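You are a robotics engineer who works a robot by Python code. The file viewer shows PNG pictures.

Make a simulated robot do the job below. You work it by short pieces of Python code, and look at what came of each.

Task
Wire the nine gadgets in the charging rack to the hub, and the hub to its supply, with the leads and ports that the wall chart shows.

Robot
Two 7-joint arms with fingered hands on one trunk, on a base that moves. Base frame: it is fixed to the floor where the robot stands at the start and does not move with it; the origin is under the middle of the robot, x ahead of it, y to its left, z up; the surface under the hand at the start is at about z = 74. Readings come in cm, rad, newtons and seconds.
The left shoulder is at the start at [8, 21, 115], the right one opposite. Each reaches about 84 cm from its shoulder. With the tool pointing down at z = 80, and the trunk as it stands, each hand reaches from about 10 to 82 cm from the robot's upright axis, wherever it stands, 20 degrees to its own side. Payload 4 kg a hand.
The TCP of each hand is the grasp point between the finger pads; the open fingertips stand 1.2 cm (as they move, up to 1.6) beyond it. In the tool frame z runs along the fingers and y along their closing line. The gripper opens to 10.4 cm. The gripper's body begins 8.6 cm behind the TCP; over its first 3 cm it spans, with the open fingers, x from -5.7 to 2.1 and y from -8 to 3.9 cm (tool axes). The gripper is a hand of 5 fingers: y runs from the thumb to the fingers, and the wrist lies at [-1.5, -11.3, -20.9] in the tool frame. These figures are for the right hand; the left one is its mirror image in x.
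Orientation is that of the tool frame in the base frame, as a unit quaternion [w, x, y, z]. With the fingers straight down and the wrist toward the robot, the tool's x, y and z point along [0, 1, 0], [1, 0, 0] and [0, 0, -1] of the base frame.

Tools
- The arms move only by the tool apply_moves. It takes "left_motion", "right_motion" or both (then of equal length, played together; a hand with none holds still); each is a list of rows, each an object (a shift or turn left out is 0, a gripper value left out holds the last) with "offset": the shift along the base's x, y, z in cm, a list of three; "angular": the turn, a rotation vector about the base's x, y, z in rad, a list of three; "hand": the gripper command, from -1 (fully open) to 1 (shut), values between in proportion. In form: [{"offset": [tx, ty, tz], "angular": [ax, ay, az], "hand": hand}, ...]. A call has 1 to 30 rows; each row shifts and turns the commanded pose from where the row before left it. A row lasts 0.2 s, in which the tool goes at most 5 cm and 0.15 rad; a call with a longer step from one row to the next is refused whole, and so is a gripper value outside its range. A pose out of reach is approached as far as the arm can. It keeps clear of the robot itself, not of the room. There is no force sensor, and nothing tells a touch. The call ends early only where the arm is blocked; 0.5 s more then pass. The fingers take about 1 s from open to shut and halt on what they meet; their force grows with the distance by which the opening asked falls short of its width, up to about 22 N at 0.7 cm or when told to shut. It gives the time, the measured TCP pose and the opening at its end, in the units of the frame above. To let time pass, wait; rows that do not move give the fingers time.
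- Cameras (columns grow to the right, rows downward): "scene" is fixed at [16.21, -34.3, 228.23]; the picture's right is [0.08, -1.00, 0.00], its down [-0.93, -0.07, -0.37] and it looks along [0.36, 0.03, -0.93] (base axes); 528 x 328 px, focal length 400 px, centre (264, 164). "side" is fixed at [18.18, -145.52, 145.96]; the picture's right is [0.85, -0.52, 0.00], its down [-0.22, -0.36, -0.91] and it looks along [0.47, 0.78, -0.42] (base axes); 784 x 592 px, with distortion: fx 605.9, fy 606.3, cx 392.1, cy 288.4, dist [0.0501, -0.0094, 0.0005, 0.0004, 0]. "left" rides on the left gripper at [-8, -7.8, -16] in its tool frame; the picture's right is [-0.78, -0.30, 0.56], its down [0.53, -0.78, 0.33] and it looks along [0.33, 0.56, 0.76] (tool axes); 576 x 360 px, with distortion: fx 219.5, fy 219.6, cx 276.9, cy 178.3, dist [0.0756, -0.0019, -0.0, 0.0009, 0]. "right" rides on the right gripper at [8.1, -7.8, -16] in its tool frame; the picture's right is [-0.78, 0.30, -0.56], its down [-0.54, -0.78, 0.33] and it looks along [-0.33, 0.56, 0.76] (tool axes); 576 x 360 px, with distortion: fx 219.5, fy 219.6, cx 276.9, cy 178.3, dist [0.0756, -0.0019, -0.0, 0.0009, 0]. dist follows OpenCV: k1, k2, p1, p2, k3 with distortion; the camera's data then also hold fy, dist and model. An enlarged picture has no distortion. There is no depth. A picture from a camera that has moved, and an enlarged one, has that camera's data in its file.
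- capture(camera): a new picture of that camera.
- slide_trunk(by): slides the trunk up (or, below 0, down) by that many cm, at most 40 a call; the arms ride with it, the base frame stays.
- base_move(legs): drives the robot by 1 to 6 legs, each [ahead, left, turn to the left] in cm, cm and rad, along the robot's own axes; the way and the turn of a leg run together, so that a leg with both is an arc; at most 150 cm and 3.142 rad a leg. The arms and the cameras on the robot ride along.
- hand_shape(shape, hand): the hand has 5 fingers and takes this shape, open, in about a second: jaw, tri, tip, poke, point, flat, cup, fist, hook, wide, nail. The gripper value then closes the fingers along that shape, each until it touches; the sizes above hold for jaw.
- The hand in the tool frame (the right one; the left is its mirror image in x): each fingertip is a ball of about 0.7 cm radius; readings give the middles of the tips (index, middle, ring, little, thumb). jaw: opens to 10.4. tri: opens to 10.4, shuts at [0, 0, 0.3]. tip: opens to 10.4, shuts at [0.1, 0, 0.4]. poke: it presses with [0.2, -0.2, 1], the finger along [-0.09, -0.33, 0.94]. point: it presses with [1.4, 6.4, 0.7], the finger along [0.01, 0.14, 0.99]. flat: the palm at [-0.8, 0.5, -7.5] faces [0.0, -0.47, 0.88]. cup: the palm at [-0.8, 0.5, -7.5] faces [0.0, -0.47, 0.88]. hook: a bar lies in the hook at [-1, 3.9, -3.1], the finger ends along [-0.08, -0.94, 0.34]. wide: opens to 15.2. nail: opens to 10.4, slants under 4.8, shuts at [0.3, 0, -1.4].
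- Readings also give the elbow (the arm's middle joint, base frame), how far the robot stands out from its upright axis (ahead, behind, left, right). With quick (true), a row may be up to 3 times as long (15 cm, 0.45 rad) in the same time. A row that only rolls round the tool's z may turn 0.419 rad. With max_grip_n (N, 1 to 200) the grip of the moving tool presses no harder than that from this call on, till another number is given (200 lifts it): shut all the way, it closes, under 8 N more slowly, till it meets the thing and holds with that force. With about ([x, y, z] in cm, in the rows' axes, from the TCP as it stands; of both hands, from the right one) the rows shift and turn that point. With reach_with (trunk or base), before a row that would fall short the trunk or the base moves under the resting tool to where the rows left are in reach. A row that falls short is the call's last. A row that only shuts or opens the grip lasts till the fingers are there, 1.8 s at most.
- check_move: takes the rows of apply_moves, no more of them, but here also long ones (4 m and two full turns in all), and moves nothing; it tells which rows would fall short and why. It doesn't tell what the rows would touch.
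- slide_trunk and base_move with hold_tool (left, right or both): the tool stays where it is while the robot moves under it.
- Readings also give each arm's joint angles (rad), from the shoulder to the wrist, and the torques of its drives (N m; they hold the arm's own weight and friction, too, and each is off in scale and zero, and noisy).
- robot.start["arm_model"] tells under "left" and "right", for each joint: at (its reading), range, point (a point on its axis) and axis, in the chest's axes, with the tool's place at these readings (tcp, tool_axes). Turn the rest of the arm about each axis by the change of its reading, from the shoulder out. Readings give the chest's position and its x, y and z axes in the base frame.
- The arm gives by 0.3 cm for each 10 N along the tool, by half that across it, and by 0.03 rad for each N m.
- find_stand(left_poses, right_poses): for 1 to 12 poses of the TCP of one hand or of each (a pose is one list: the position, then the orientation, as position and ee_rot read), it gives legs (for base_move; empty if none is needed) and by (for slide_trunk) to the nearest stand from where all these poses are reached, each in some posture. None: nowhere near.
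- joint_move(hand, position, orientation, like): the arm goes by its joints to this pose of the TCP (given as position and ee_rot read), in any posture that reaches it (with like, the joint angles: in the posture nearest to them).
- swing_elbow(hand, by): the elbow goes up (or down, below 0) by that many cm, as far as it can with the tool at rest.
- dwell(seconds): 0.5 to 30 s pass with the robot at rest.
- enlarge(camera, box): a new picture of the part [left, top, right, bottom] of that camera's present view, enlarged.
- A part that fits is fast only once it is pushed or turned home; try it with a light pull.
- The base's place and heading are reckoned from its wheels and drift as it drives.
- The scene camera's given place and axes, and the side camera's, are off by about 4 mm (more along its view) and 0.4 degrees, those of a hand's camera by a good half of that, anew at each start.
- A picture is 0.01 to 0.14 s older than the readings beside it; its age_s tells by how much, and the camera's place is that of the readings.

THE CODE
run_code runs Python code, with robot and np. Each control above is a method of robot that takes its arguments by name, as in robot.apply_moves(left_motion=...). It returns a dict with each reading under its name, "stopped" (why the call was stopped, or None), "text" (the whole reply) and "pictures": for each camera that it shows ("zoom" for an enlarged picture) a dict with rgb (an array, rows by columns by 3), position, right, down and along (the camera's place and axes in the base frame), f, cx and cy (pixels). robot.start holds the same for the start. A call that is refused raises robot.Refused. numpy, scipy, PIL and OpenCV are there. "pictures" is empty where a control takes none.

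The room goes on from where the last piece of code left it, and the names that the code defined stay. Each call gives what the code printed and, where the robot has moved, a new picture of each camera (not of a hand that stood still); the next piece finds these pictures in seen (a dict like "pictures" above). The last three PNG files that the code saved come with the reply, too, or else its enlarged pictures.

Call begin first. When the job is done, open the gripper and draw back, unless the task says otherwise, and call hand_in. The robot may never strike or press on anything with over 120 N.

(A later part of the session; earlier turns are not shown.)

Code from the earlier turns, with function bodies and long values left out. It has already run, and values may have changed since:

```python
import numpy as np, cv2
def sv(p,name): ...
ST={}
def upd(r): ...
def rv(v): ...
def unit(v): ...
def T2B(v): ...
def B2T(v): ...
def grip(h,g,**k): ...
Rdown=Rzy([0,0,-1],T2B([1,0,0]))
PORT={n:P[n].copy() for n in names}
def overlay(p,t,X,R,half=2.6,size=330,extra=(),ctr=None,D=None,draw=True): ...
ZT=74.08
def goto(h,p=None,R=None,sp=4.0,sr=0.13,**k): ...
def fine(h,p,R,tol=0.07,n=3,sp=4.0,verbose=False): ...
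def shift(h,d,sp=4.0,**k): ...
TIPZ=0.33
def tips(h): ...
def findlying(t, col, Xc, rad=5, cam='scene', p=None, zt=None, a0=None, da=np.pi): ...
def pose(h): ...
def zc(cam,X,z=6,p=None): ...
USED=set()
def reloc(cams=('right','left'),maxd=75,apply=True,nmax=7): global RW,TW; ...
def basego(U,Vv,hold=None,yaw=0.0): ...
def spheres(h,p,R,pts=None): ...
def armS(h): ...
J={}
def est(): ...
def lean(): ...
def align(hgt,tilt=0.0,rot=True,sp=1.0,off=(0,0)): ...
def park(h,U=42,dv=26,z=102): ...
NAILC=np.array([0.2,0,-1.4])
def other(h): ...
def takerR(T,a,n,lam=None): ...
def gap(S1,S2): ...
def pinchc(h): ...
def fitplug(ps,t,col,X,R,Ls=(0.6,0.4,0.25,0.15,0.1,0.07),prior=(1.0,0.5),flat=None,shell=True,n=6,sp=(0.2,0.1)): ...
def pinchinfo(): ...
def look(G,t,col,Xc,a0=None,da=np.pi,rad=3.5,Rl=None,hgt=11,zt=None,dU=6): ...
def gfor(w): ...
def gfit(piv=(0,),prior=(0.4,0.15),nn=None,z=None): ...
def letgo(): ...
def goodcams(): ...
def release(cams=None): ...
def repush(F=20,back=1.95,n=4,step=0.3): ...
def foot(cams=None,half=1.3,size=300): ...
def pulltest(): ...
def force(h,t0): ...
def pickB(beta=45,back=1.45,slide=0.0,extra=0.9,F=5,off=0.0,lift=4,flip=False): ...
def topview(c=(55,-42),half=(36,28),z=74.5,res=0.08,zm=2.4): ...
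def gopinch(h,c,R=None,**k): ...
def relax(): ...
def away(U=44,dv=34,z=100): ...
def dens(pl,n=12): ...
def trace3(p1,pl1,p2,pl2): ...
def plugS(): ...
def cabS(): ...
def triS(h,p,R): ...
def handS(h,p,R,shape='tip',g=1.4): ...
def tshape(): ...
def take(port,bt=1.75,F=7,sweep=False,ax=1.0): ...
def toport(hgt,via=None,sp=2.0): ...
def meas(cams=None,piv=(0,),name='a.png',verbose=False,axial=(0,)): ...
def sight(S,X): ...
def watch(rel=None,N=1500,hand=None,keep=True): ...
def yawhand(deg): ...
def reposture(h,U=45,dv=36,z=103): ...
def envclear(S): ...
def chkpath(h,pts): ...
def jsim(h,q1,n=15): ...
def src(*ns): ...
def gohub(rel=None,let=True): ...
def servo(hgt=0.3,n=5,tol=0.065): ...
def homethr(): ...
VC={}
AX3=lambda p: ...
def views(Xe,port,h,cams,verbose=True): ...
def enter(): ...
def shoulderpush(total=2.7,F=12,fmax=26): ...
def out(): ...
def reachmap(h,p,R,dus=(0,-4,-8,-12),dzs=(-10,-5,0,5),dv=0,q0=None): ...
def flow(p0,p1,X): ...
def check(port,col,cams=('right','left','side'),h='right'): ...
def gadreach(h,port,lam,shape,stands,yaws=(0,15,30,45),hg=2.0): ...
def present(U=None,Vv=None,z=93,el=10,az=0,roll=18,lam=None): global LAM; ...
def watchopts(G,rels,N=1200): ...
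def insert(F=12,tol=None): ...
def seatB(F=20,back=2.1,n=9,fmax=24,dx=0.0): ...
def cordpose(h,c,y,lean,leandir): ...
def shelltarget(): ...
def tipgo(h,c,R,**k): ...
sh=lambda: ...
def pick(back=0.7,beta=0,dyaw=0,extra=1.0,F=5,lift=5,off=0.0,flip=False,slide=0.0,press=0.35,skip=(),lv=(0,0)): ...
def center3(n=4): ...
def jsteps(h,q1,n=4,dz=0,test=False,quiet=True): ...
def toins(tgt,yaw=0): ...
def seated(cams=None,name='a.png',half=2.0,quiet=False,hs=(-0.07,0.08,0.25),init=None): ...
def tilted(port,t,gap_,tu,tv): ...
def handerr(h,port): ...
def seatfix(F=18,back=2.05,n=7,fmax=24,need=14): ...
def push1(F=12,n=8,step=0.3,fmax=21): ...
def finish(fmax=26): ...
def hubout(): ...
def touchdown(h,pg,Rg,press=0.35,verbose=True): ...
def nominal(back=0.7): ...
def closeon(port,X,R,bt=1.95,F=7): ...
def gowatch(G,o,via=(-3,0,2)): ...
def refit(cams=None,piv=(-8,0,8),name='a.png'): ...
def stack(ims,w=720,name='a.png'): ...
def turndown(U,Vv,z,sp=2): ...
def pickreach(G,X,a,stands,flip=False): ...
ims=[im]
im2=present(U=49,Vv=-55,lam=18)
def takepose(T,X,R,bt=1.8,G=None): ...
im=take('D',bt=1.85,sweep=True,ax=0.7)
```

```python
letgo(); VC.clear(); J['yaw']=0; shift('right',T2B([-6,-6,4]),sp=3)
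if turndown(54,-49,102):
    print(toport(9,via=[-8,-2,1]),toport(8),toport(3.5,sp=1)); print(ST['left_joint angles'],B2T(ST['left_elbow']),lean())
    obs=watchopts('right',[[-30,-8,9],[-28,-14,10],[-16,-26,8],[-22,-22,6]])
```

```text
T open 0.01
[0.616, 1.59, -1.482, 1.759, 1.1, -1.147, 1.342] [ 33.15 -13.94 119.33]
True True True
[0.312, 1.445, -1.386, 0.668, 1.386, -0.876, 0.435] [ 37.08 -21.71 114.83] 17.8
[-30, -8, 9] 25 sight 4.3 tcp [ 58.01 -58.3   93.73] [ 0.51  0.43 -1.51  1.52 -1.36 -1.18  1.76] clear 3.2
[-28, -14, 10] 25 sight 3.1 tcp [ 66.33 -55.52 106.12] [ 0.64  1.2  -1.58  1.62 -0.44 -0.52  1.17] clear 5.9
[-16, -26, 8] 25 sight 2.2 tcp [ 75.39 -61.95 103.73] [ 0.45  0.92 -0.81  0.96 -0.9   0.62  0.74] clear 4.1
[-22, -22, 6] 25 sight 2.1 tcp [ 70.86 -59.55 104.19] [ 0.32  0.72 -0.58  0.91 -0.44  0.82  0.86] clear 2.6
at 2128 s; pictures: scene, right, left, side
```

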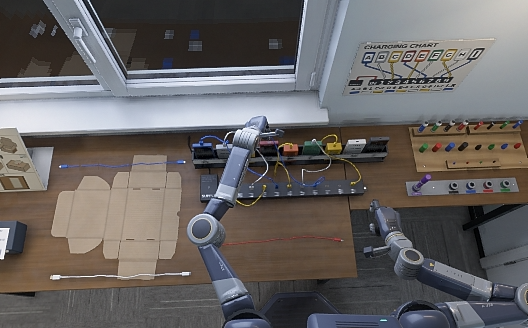

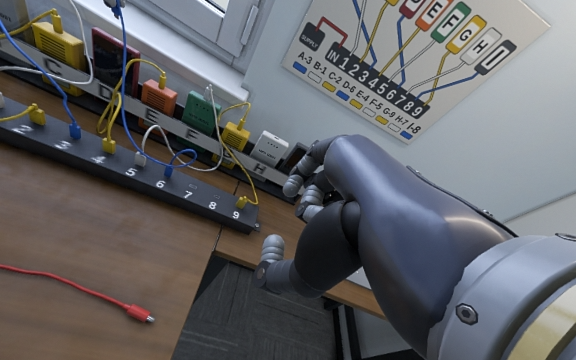

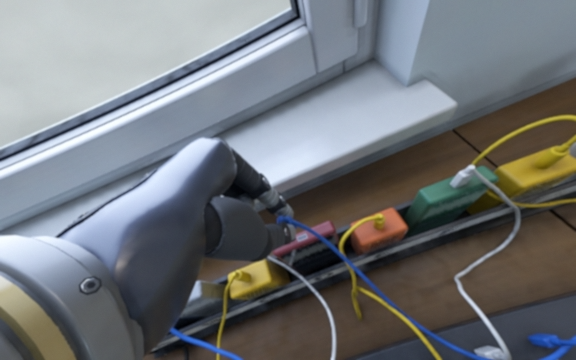

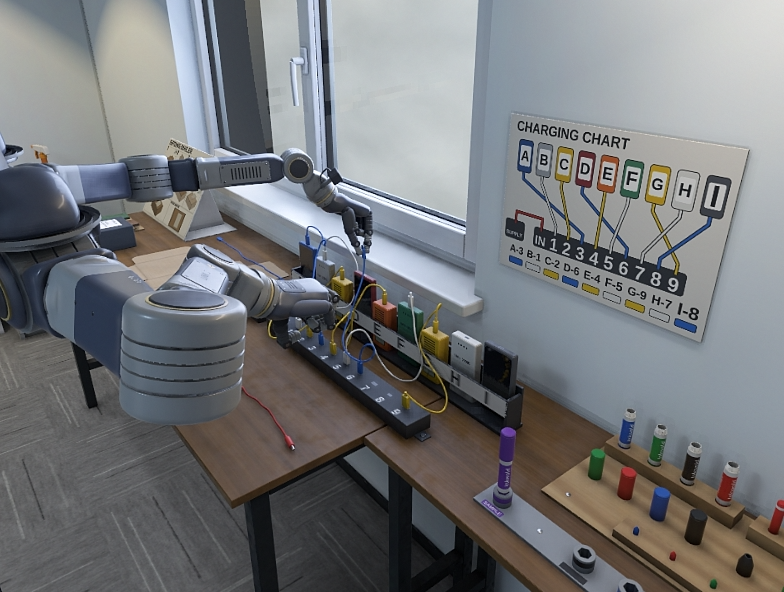

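```python
if gowatch('right',obs[1],via=(-4,-2,4)):
    toport(2.2,sp=1); J['cams']=('left','right','side','scene'); meas(piv=(-12,0,12),verbose=True); pinchinfo(); print(B2T(pose('left')[1][:,1]))
```

```text
every row is in reach
cam [-28.19 -14.55  14.48] [0.616, 1.414, -1.796, 1.627, -0.545, -0.637, 1.529]
  left [('D', [-0.13, 0.01, -0.04], 78)]
  right [('D', [0.04, -0.0, 0.06], 101)]
[19. 68. 35.  0.] [] lean 18.4 tip-port [0.1  0.02 2.14] tilt(U,V) [ 6.  -2.7] yaw -18.4
tips tool [-0.37, 0.67, 0.45] [0.17, -0.87, 0.48] in plug [-0.09 -0.86 -1.78] [-0.07  0.77 -1.77]
[1. 0. 0.]
at 2132 s; pictures: scene, right, left, side, a.png
```

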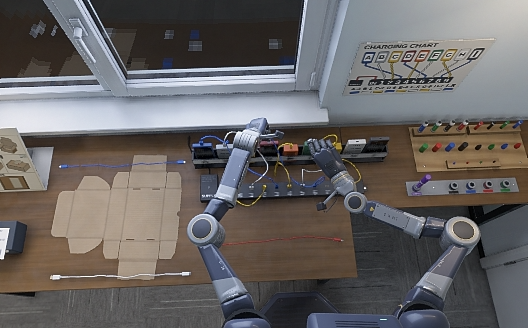

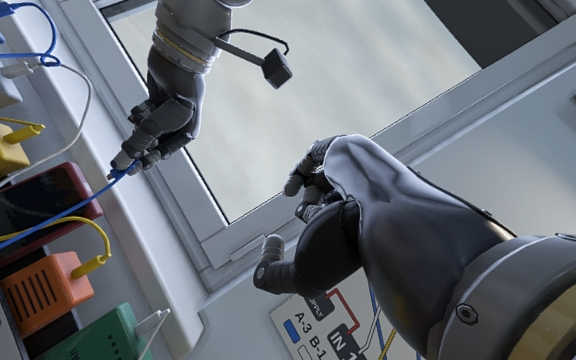

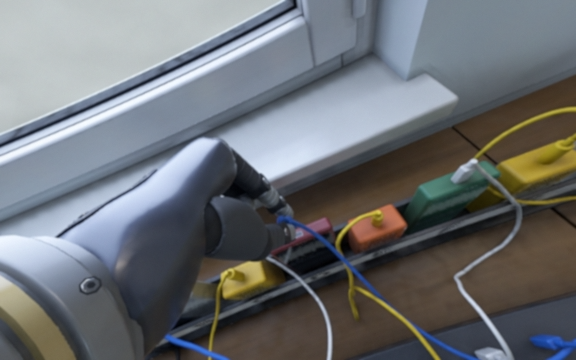

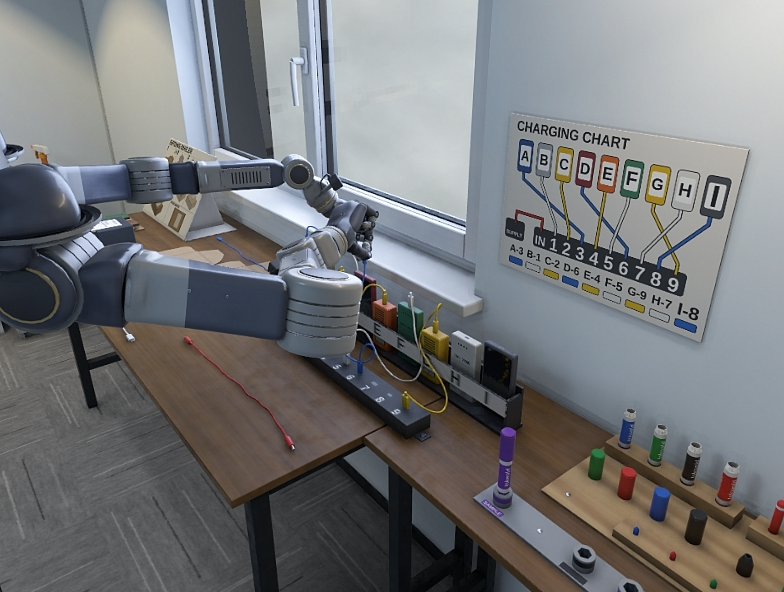

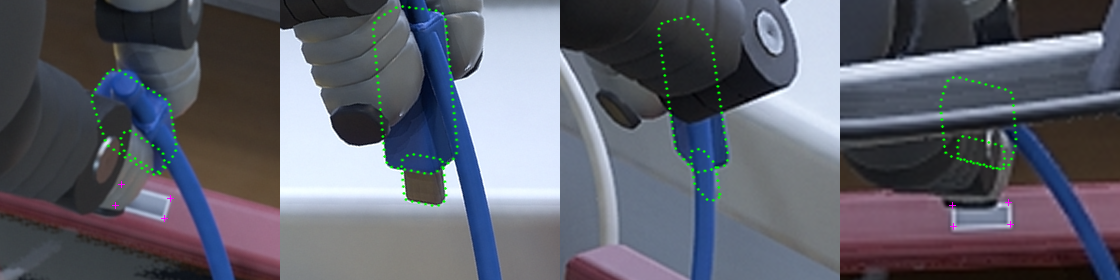

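```python
align(1.6)
p,R=pose('right'); X=PORT['D']+[0,0,1.5]; best=None
for d in ([0,0,3],[0,-3,3],[2,-2,4],[0,-4,0],[3,-3,0],[-3,2,3],[-4,0,5]):
    pn=p+T2B(d); S=spheres('right',pn,R); print(d,B2T(pn),round(sight(S,X),1),round(envclear(S),1),round(min(np.linalg.norm(a-b)-r1-r2 for a,r1 in S for b,r2 in armS('left')),1))
print(round(sight(spheres('right',p,R),X),1))
meas(piv=(-6,0,6),verbose=True); pinchinfo(); print(ST['left_joint angles'],B2T(pose('left')[1][:,1]))
```

```text
[0, 0, 3] [ 66.43 -55.78 108.58] 4.8 10.1 6.4
[0, -3, 3] [ 66.43 -58.78 108.58] 3.3 10.1 9.0
[2, -2, 4] [ 68.43 -57.78 109.58] 3.1 11.1 7.2
[0, -4, 0] [ 66.43 -59.78 105.58] 0.4 7.1 10.4
[3, -3, 0] [ 69.43 -58.78 105.58] 0.3 7.1 8.4
[-3, 2, 3] [ 63.43 -53.78 108.58] 6.5 10.3 6.4
[-4, 0, 5] [ 62.43 -55.78 110.58] 7.1 12.5 7.9
2.2
  left []
  right [('D', [0.04, -0.01, 0.07], 94)]
[19. 74. 51.  0.] ['nocorr'] lean 16.3 tip-port [0.12 0.19 1.68] tilt(U,V) [0.4 0.8] yaw -0.9
tips tool [-0.37, 0.67, 0.45] [0.17, -0.87, 0.48] in plug [ 0.02 -0.78 -1.88] [ 0.07  0.85 -1.87]
[0.213, 1.484, -1.504, 0.62, 1.229, -0.977, 0.915] [ 0.94  0.33 -0.1 ]
at 2134 s; pictures: scene, left, side, a.png
```

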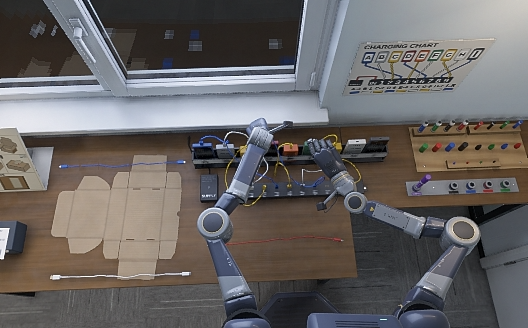

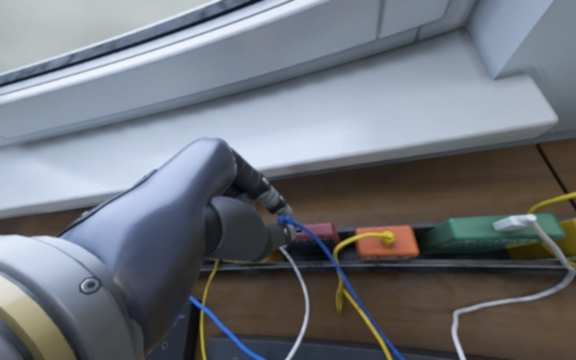

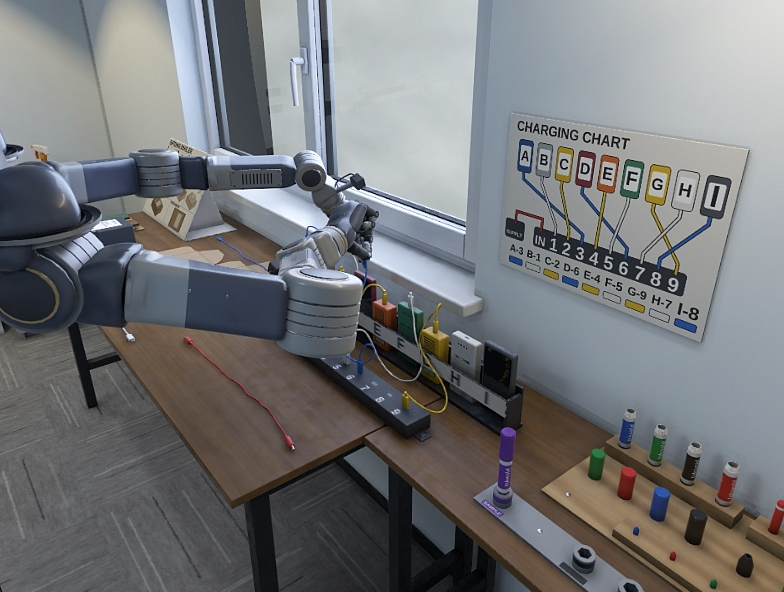

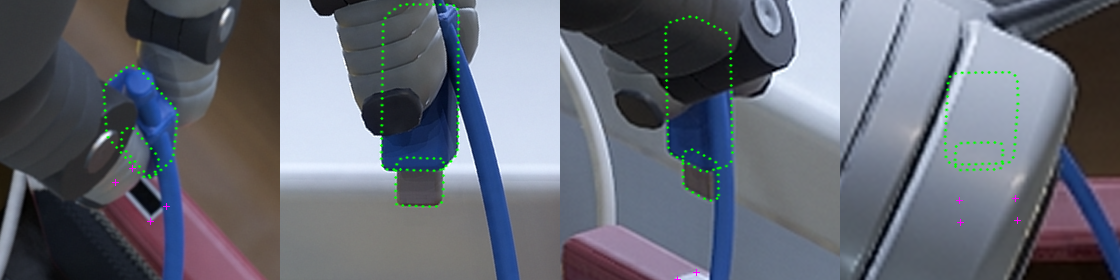

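```python
shift('right',T2B([-3,2.5,1.5]),sp=2); VC.clear(); J['cams']=('left','right','side'); meas(verbose=True); pinchinfo()
```

```text
left []
  right [('D', [0.09, -0.05, 0.14], 104)]
[19. 75. 60.] ['nocorr'] lean 16.3 tip-port [0.07 0.22 1.73] tilt(U,V) [0.3 0.8] yaw -1.1
tips tool [-0.37, 0.67, 0.45] [0.17, -0.87, 0.48] in plug [-0.   -0.81 -1.85] [ 0.06  0.82 -1.84]
at 2135 s; pictures: scene, right, side, a.png
```

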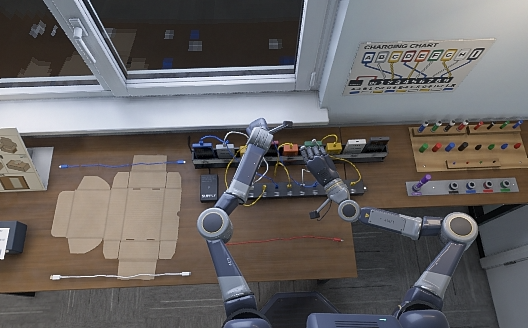

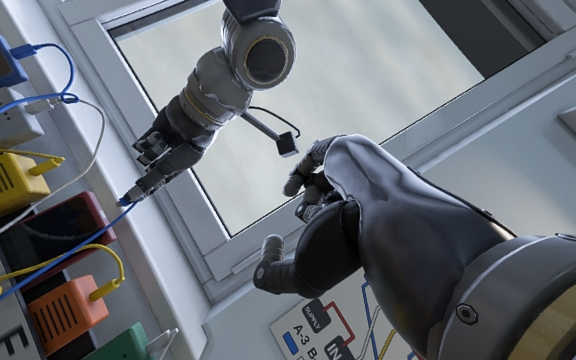

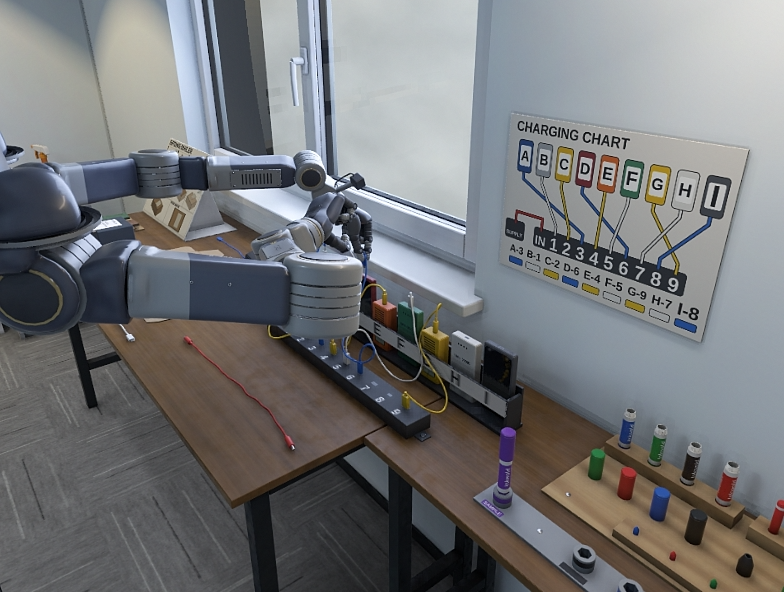

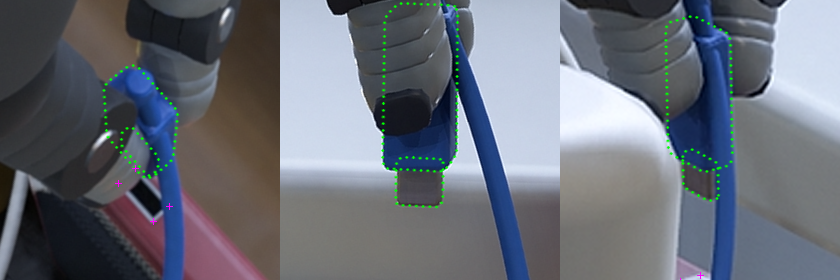

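```python
upd(robot.swing_elbow(hand='right',by=-6)); VC.clear(); meas(verbose=True)
ok=insert(F=12)
```

```text
left [('D', [-0.23, -0.09, -0.06], 95)]
  right [('D', [0.09, -0.05, 0.14], 109)]
[18. 74. 65.] [] lean 16.3 tip-port [0.1  0.23 1.69] tilt(U,V) [0.2 1. ] yaw 0.5
[16. 68. 60.] ['nocorr'] lean 16.3 tip-port [-0.17 -0.22  0.32] tilt(U,V) [-3.1 -0.8] yaw -5.0
[20. 61. 59.] ['nocorr'] lean 16.2 tip-port [ 0.01 -0.06  0.24] tilt(U,V) [1.4 0.2] yaw 1.5
[19. 66. 65.] ['nocorr'] lean 16.3 tip-port [-0.   -0.07  0.2 ] tilt(U,V) [2.4 0.8] yaw 3.4
[19. 46. 41.] ['nocorr'] lean 16.3 tip-port [-0.03  0.06 -0.13] tilt(U,V) [-1.   0.4] yaw 2.2
[20. 43. 41.] ['nocorr'] lean 16.3 tip-port [-0.02  0.09 -0.18] tilt(U,V) [-1.3  1.4] yaw 3.5
   gap 0.47 f [ 1.   0.4 -8.4] pinch [-0.14 -0.06 -1.76]
[21. 42. 42.] ['nocorr'] lean 16.4 tip-port [-0.01  0.07 -0.22] tilt(U,V) [-0.3  1.4] yaw 2.0
   gap 0.43 f [ -1.    0.7 -10. ] pinch [-0.05 -0.1  -1.68]
[21. 36. 37.] ['nocorr'] lean 16.2 tip-port [ 0.01  0.06 -0.38] tilt(U,V) [-0.4  1.2] yaw 0.9
   gap 0.27 f [ -1.6   1.2 -10.1] pinch [-0.17 -0.17 -1.64]
[17. 23. 37.] ['nocorr'] lean 16.5 tip-port [-0.03  0.01 -0.69] tilt(U,V) [-0.5 -1.1] yaw -1.0
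   gap -0.04 f [ -2.8   0.5 -10.2] pinch [ 0.05 -0.26 -1.67]
[18. 23. 35.] ['nocorr'] lean 16.4 tip-port [-0.05 -0.01 -0.68] tilt(U,V) [-0.1 -0.9] yaw -1.7
   gap -0.03 f [ -4.    1.6 -12.2] pinch [ 0.01 -0.26 -1.65]
seated: gap -0.03 [38.  9. 46.] tip-port [-0.03  0.01 -0.68] tilt(U,V) [-0.3  0. ] yaw -5.2
insert True
at 2146 s; pictures: scene, left, side, a.png
```

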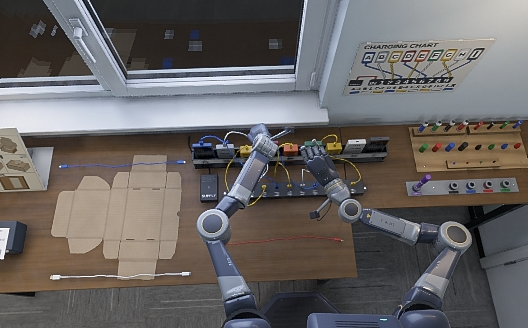

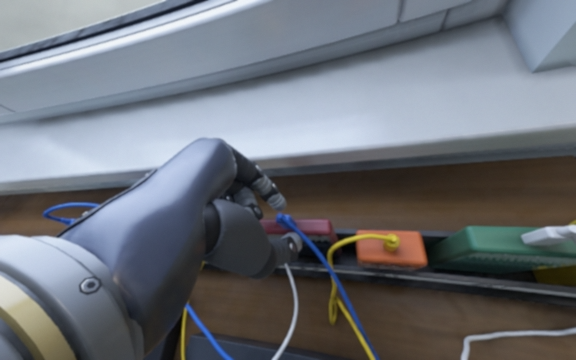

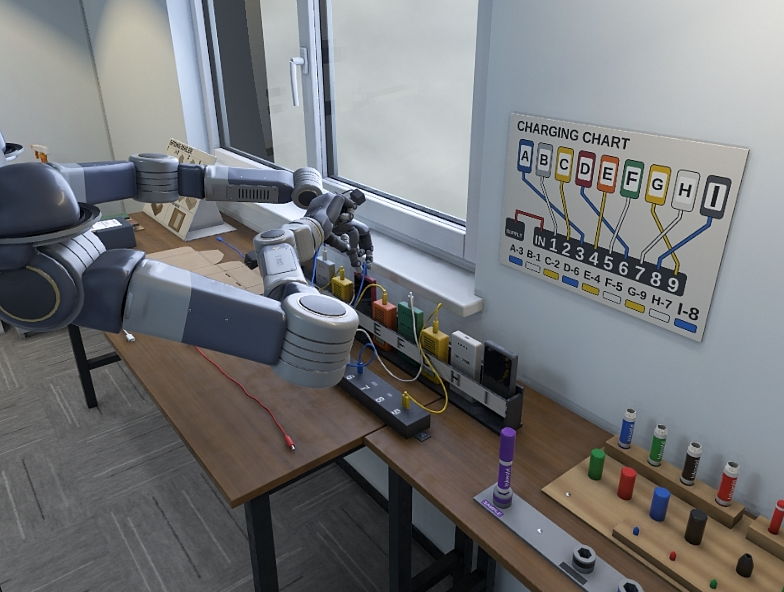

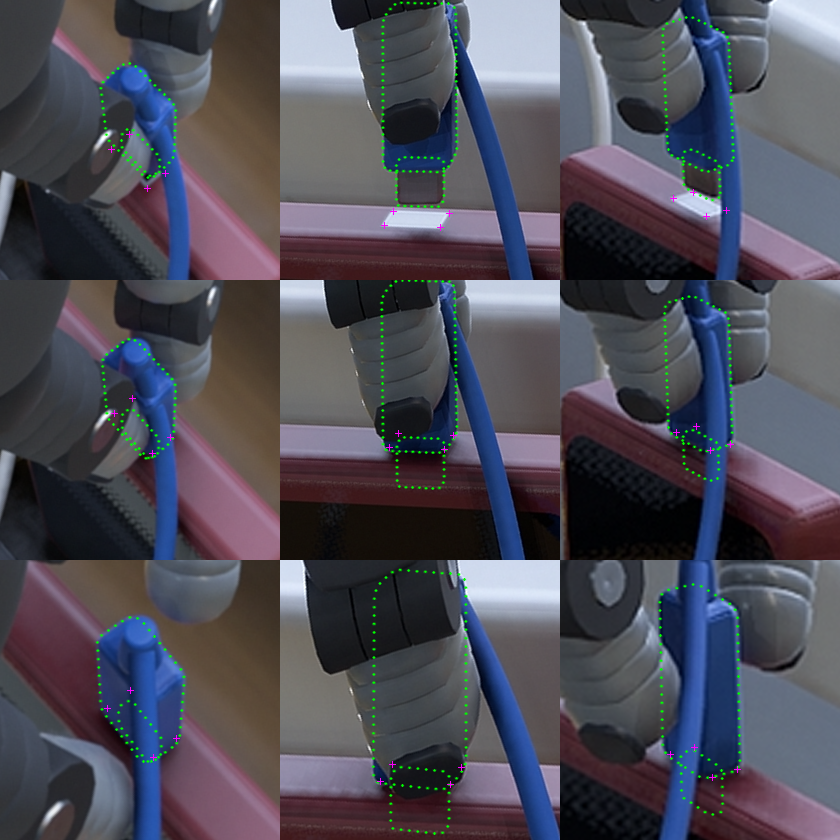

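```python
shift('left',T2B([0,0.6,2.5]),sp=1); shift('left',T2B([0,1,4]),sp=2); im=seated(name='a.png'); USED.add('D')
shift('right',T2B([-10,-8,0]),sp=3); shift('left',T2B([-14,4,4]),sp=3); park('left',U=44,dv=24,z=103); park('right',U=44,dv=26); print(ST['left_joint angles'],ST['right_joint angles'])
b=topview(c=(52,10),half=(45,30),res=0.09,zm=2.0); sv(b,'b.png')
```

```text
seated: gap -0.03 [35. 75. 53.] tip-port [-0.03  0.02 -0.68] tilt(U,V) [ 0.  -0.1] yaw -4.3
[1.262, 1.723, -1.422, 2.155, 1.244, -1.229, 0.993] [1.372, 1.761, -1.499, 2.152, 1.269, -1.089, 0.925]
at 2156 s; pictures: scene, right, left, side, a.png, b.png
```

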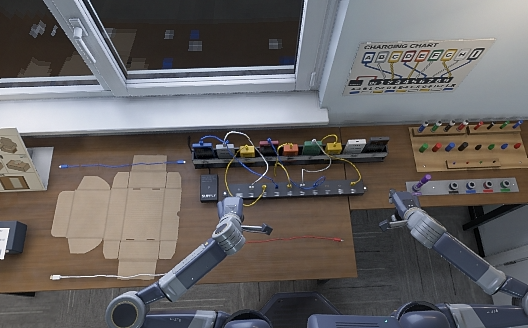

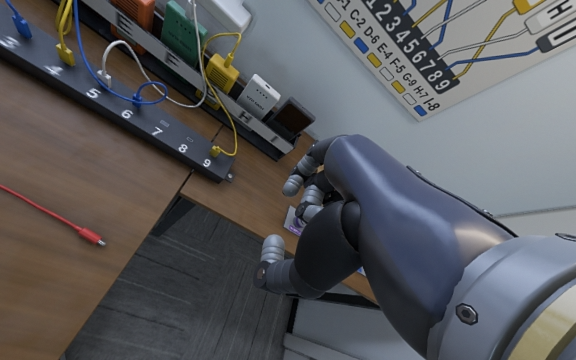

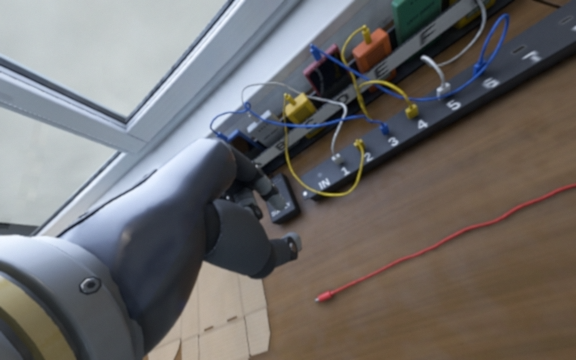

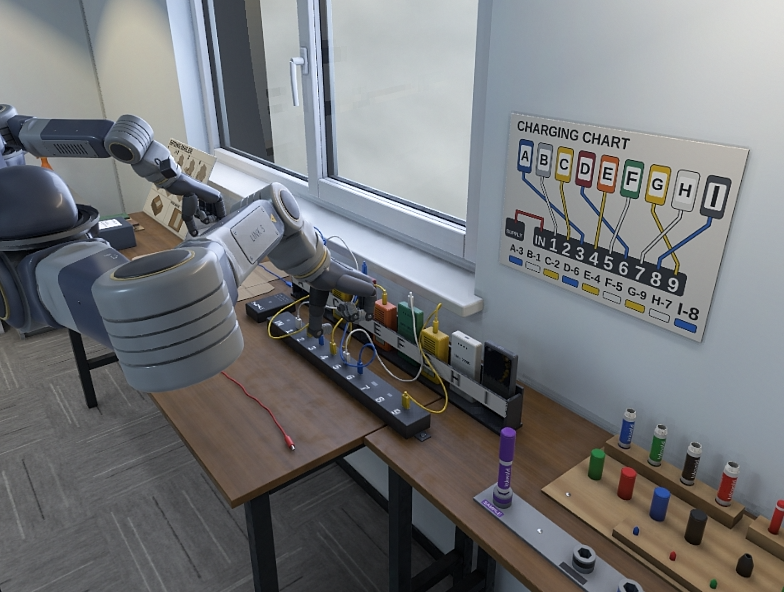

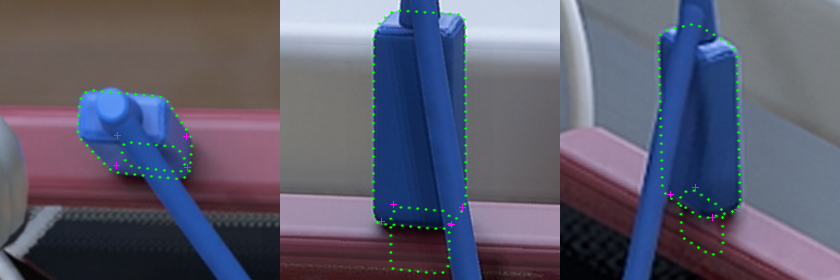

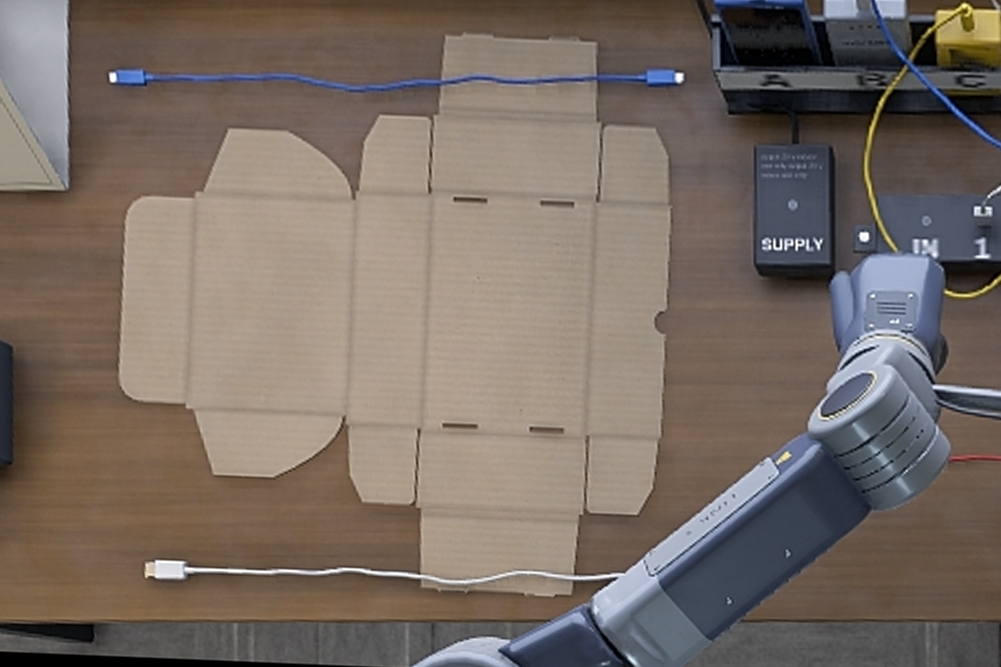

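```python
gadreach('left','IN',8,'tri',[(1,-53),(1,-45),(1,-35),(-5,-45),(-5,-35)],yaws=(0,20,-20))
gadreach('right','SUP',8,'tri',[(1,-35),(1,-25),(1,-15),(-5,-25),(-5,-15)],yaws=(0,20,-20))
pickreach('right',T2B([40.2,-66.5,ZT+.55]),T2B([0,-1,0]),[(1,-53),(1,-45),(-5,-45),(-5,-38)])
s,X,a_=findlying('B','red',T2B([40,-66.5,ZT]),4); print(s,B2T(X),B2T(a_))
```

```text
yaw 0 {'hub': 0.5, 'table': 3.77, 'rack': 4.9, 'sup': 5.67} plugs 3.0 [0.67, 0.67, 0.68, 0.79, 0.81]
yaw 20 {'hub': 0.5, 'table': 3.77, 'rack': 5.49, 'sup': 5.58} plugs 3.2 [0.65, 0.62, 0.59, 0.73, 0.72]
yaw -20 {'hub': 0.5, 'table': 3.77, 'rack': 4.73, 'C': 6.09} plugs 2.4 [0.65, 0.67, 0.72, 0.79, 0.79]
yaw 0 {'sup': 0.49, 'rack': 3.51, 'table': 3.76, 'hub': 5.12} plugs 8.1 [0.37, 0.81, 0.79, 0.42, 0.74]
yaw 20 {'sup': 0.49, 'table': 3.76, 'rack': 4.09, 'hub': 5.03} plugs 8.7 [-1.11, 0.63, 0.61, 0.26, 0.7]
yaw -20 {'sup': 0.49, 'rack': 3.33, 'table': 3.76, 'hub': 5.64} plugs 7.5 [0.42, 0.83, 0.92, 0.37, 0.65]
(1, -53) [0.69, 0.48] [ 0.92 -0.44 -0.86  1.87 -0.25 -0.94 -0.13]
(1, -45) [0.67, 0.46] [ 0.97 -0.36 -0.65  1.9   0.04 -1.01 -0.43]
(-5, -45) [0.84, 0.64] [ 1.03 -0.08 -0.9   1.73  0.03 -1.04 -0.15]
(-5, -38) [0.84, 0.67] [ 1.02 -0.   -0.69  1.69  0.22 -1.08 -0.37]
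1.0975274 [ 39.98 -66.93  74.74] [-0.21 -0.98  0.  ]
at 2156 s; pictures: 6522_zoom.png
```

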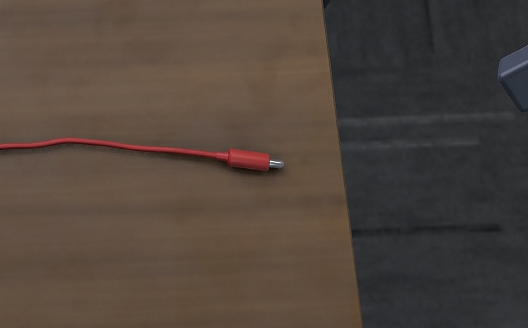

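```python
basego(-5,-38); reloc()
im=look('right','B','red',T2B([40,-66.9,ZT+.55]),a0=T2B([-0.2,-1,0]),da=0.6,rad=2.0); print(B2T(J['X']),B2T(J['R'][:,2])); ims=[im]
im=pick(back=0.7,extra=0.8,lv=(0,1)); ims.append(im)
if im is not None and ST['right_opening']>0.4:
    shift('right',T2B([1,6,7]),sp=2); ims.append(present(U=44,Vv=-39,lam=8))
stack(ims,w=600)
```

```text
base [ -5.   -38.41   0.  ] None
reloc [-0.09  0.24] 0.14 [('rIN', 0.08), ('r7', 0.03), ('rH', 0.08), ('lIN', 0.1)]
lying [ 39.83 -66.91  74.63] [-0.17 -0.98  0.  ] [98.]
coarse 1.11
[ 39.83 -66.91  74.63] [-0.17 -0.98  0.  ]
clear {'hub': 12.42, 'marker': 23.99, 'rack': 26.52, 'G': 27.85}
corr [ 0.25 -0.24  0.  ] [61.]
down [ 0.01 -0.02 -0.09] [0.75, 0.74]
opening 0.51 [0.38, 0.93, -1.26] [0.33, -1.25, -1.48]
open 0.55 T [1.306, 1.182, -1.477, 1.731, 1.826, -1.141, 1.799]
gfit [34. 20.] [ 44.31 -39.01  93.68] axis [ 0.02 -0.99  0.15] pinch at [-0.18  0.02 -0.7 ] off [ 0.36 -0.11]
at 2184 s; pictures: scene, right, left, side, a.png
```

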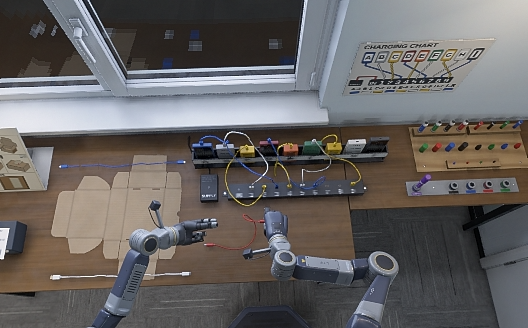

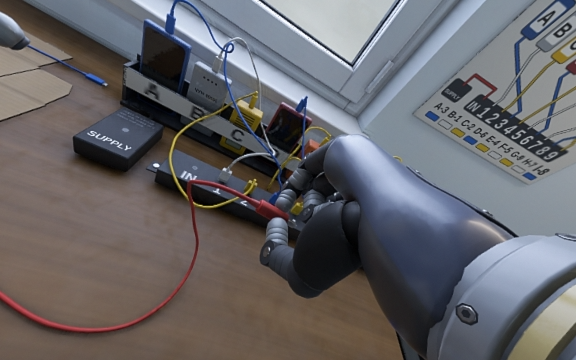

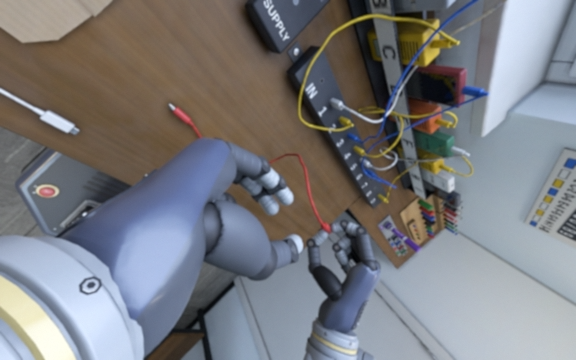

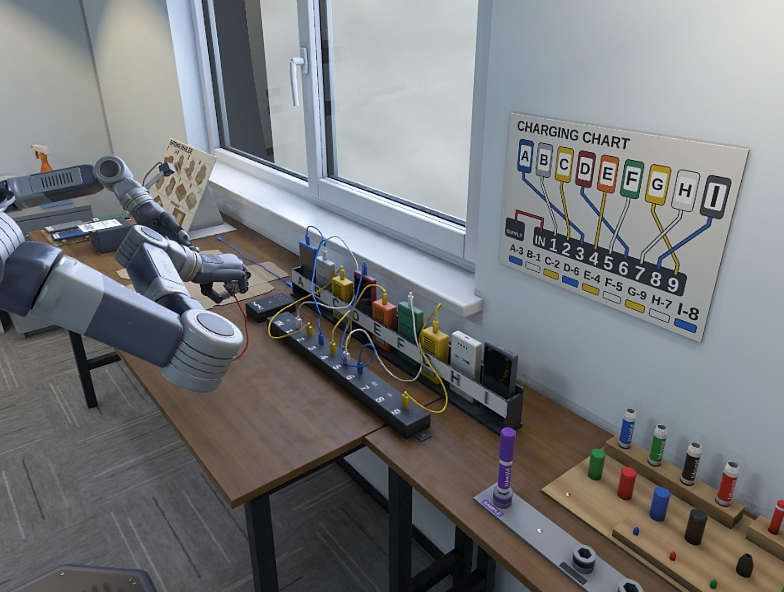

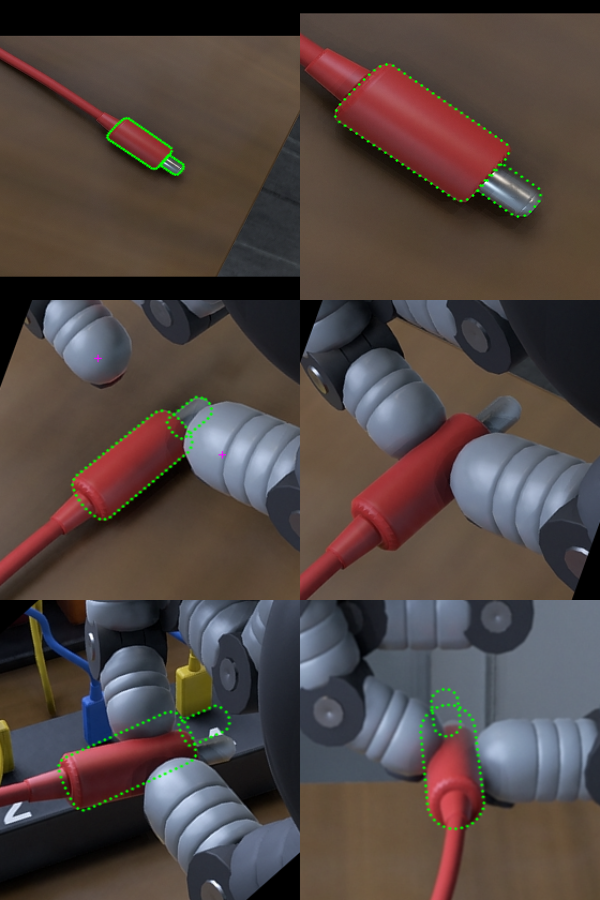

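```python
nominal(0.6); im=gfit(piv=(-15,-7,0,7,15),nn=4); stack([im])
```

```text
gfit [77. 21.] [ 44.18 -38.51  93.31] axis [-0.04 -1.   -0.08] pinch at [-0.02  0.24 -0.2 ] off [-0.06 -0.39]
at 2184 s; pictures: a.png
```

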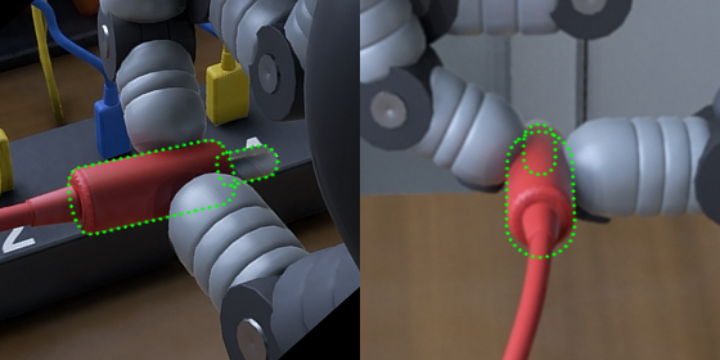

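```python
im=take('IN',bt=2.0,sweep=True,ax=1.0)
if im is not None:
    sv(im,'a.png')
    if 'h' in J: print(center3(), ST['left_fingertips'][:2], ST['left_fingertips'][4])
```

```text
gap 0.65 1.18 every row is in reach
gfit [70. 20.] [ 44.11 -38.4   93.12] axis [-0.04 -1.   -0.09] pinch at [ 0.11  0.42 -0.09] off [-0.28 -0.29]
T 0.0 [[-0.95, 0.57, 0.47], [0.89, 0.35, 0.3]] [0.04, -1.08, 0.3]
True [[-0.95, 0.57, 0.47], [0.89, 0.35, 0.3]] [0.04, -1.08, 0.3]
at 2193 s; pictures: scene, left, side, a.png
```

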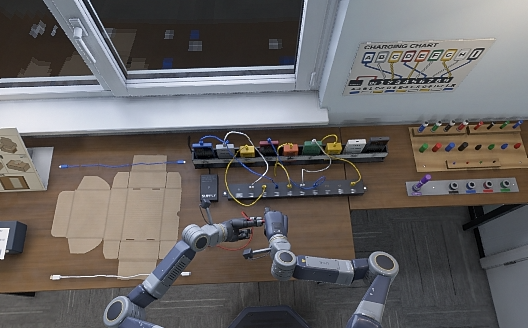

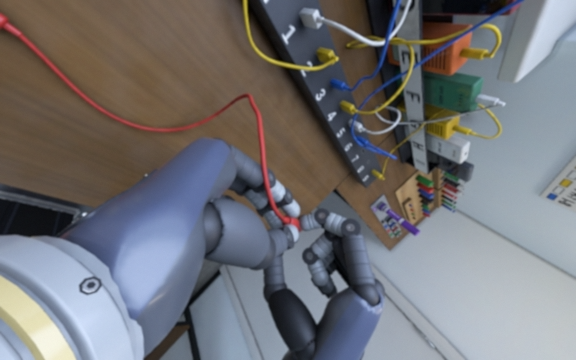

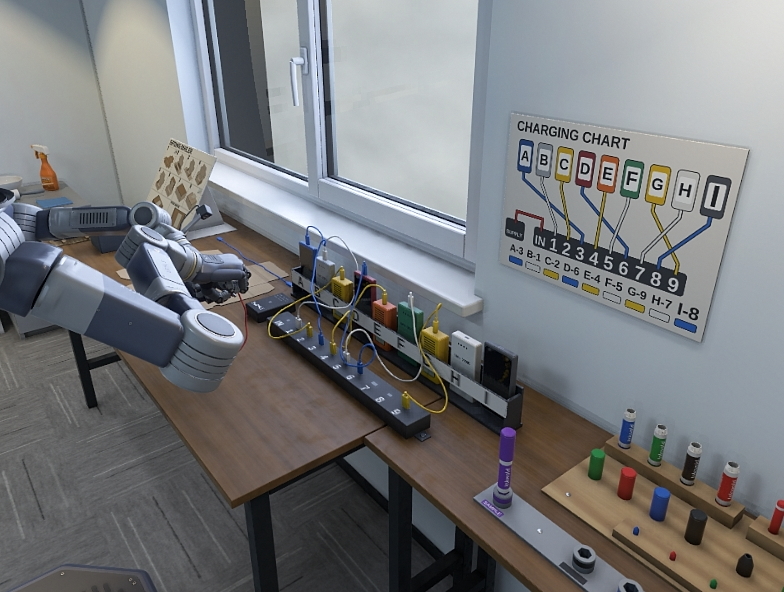

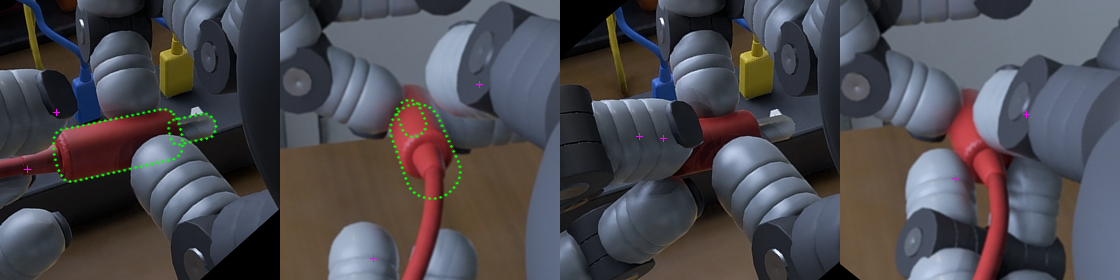

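```python
letgo(); VC.clear(); J['yaw']=0; refit(); print(ST['left_joint angles'])
```

```text
T open 0.0
refit [10. 67. 36.] [-0.19  0.05 -2.54] 0.63 [[-0.96, 0.74, 0.5], [0.88, 0.14, 0.31]] [-0.03, -0.98, 0.3]
[0.965, 0.99, -1.583, 1.686, 1.55, -0.862, 1.997]
at 2197 s; pictures: scene, right, side, a.png
```

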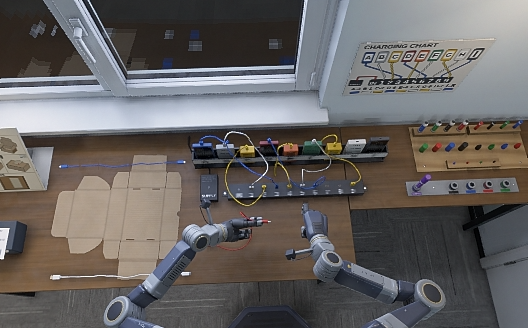

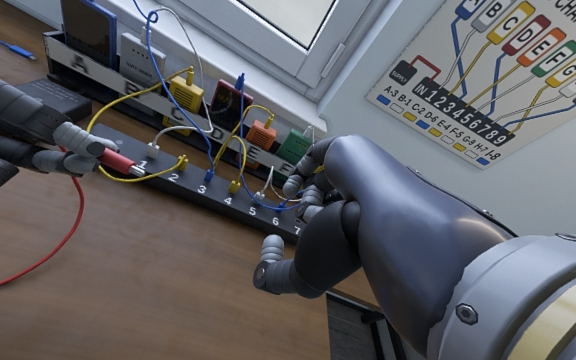

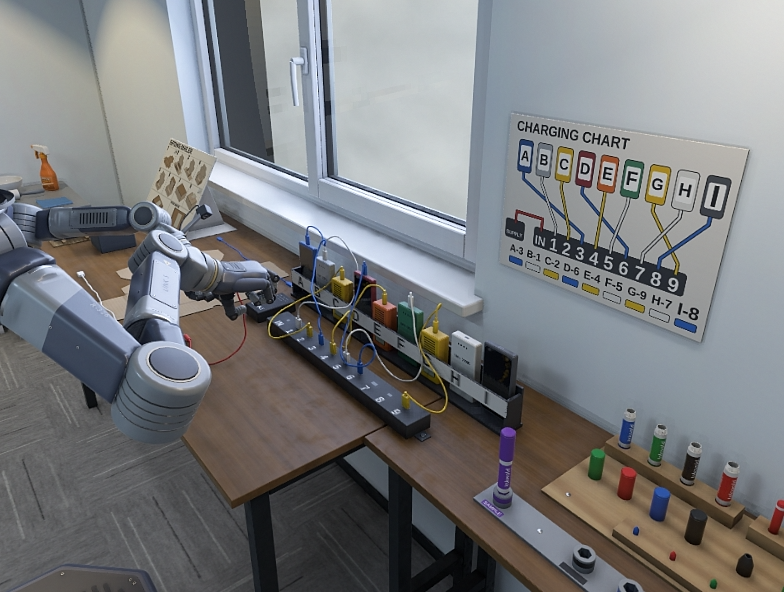

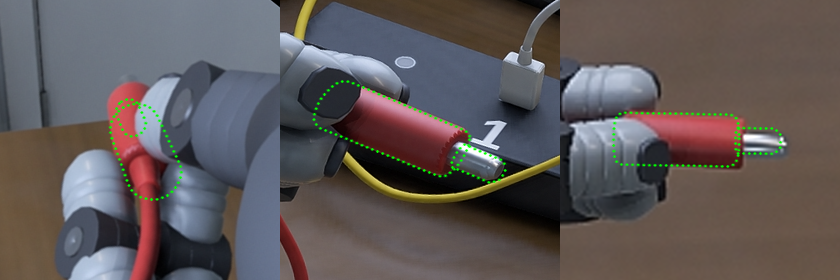

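```python
X,R=est(); p1,R1=pose('right'); 
tgt=X-R[:,2]*0.55-R1@NAILC; print(B2T(tgt),B2T(R[:,2]),ST['right_opening'], NAILC)
grip('right',gfor(2.4))
goto('right',tgt+R[:,2]*3.5-R1[:,2]*1.0,R1,sp=2); fine('right',tgt+R[:,2]*0.3-R1[:,2]*0.1,R1,n=2,sp=1)
print(round(gap(handS('right',*pose('right'),'nail',1.8),handS('left',*pose('left'),'tri',1.0)),2))
q=zc('right',X-R[:,2],4); X3,R3,s=fitplug([q],'B','red',X,R,prior=(0.4,0.15),n=4,sp=(0.15,0.05)); print(s,((pinchc('right')-X3)@R3).round(2),(pose('right')[1].T@(X3-X)).round(2))
stack([np.hstack([overlay(q,'B',X3,R3,half=3,size=300,extra=tips('right')),overlay(zc('left',X,4),'B',X,R,half=3,size=300,extra=tips('right'),draw=False),overlay(zc('scene',X,6),'B',X,R,half=3,size=300,draw=False)])],w=900)
```

```text
[ 44.44 -38.32  91.61] [-0.03 -0.99 -0.11] 3.59 [ 0.2  0.  -1.4]
1.2
[66.] [-0.18 -0.08 -0.46] [-0.11  0.13 -0.37]
at 2202 s; pictures: scene, right, side, a.png
```

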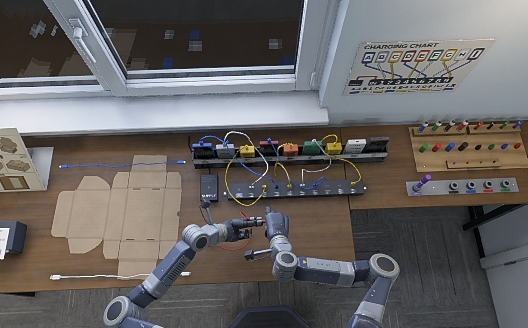

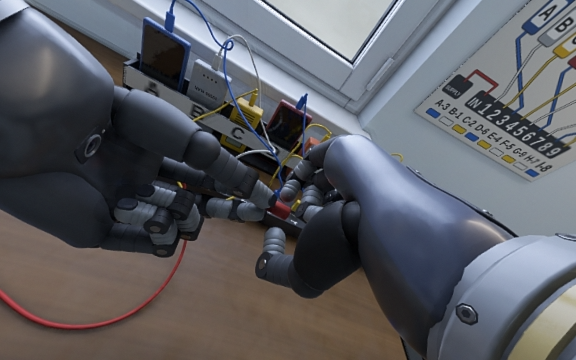

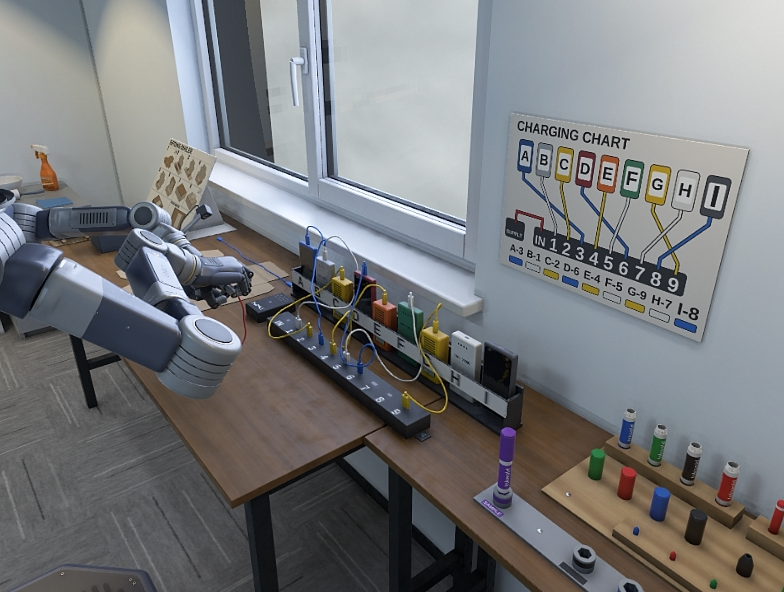

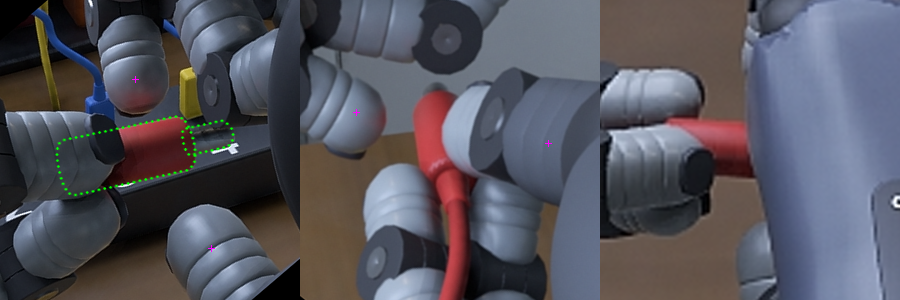

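```python
R1=pose('right')[1]; shift('right',R1[:,1]*0.2-R[:,2]*0.15,sp=0.3)
grip('right',1.0,max_grip_n=5); upd(robot.dwell(seconds=0.5)); print(ST['right_opening'],ST['right_fingertips'][0],ST['right_fingertips'][4])
def duo(X,R,draw=False): return np.hstack([overlay(zc(c,X,4 if c!='scene' else 6),J['t'],X,R,half=3,size=300,draw=draw) for c in('right','left','scene')])
stack([duo(X,R)],w=900)
```

```text
0.62 [0.42, 0.91, -1.5] [0.3, -1.28, -1.52]
at 2205 s; pictures: scene, right, side, a.png
```

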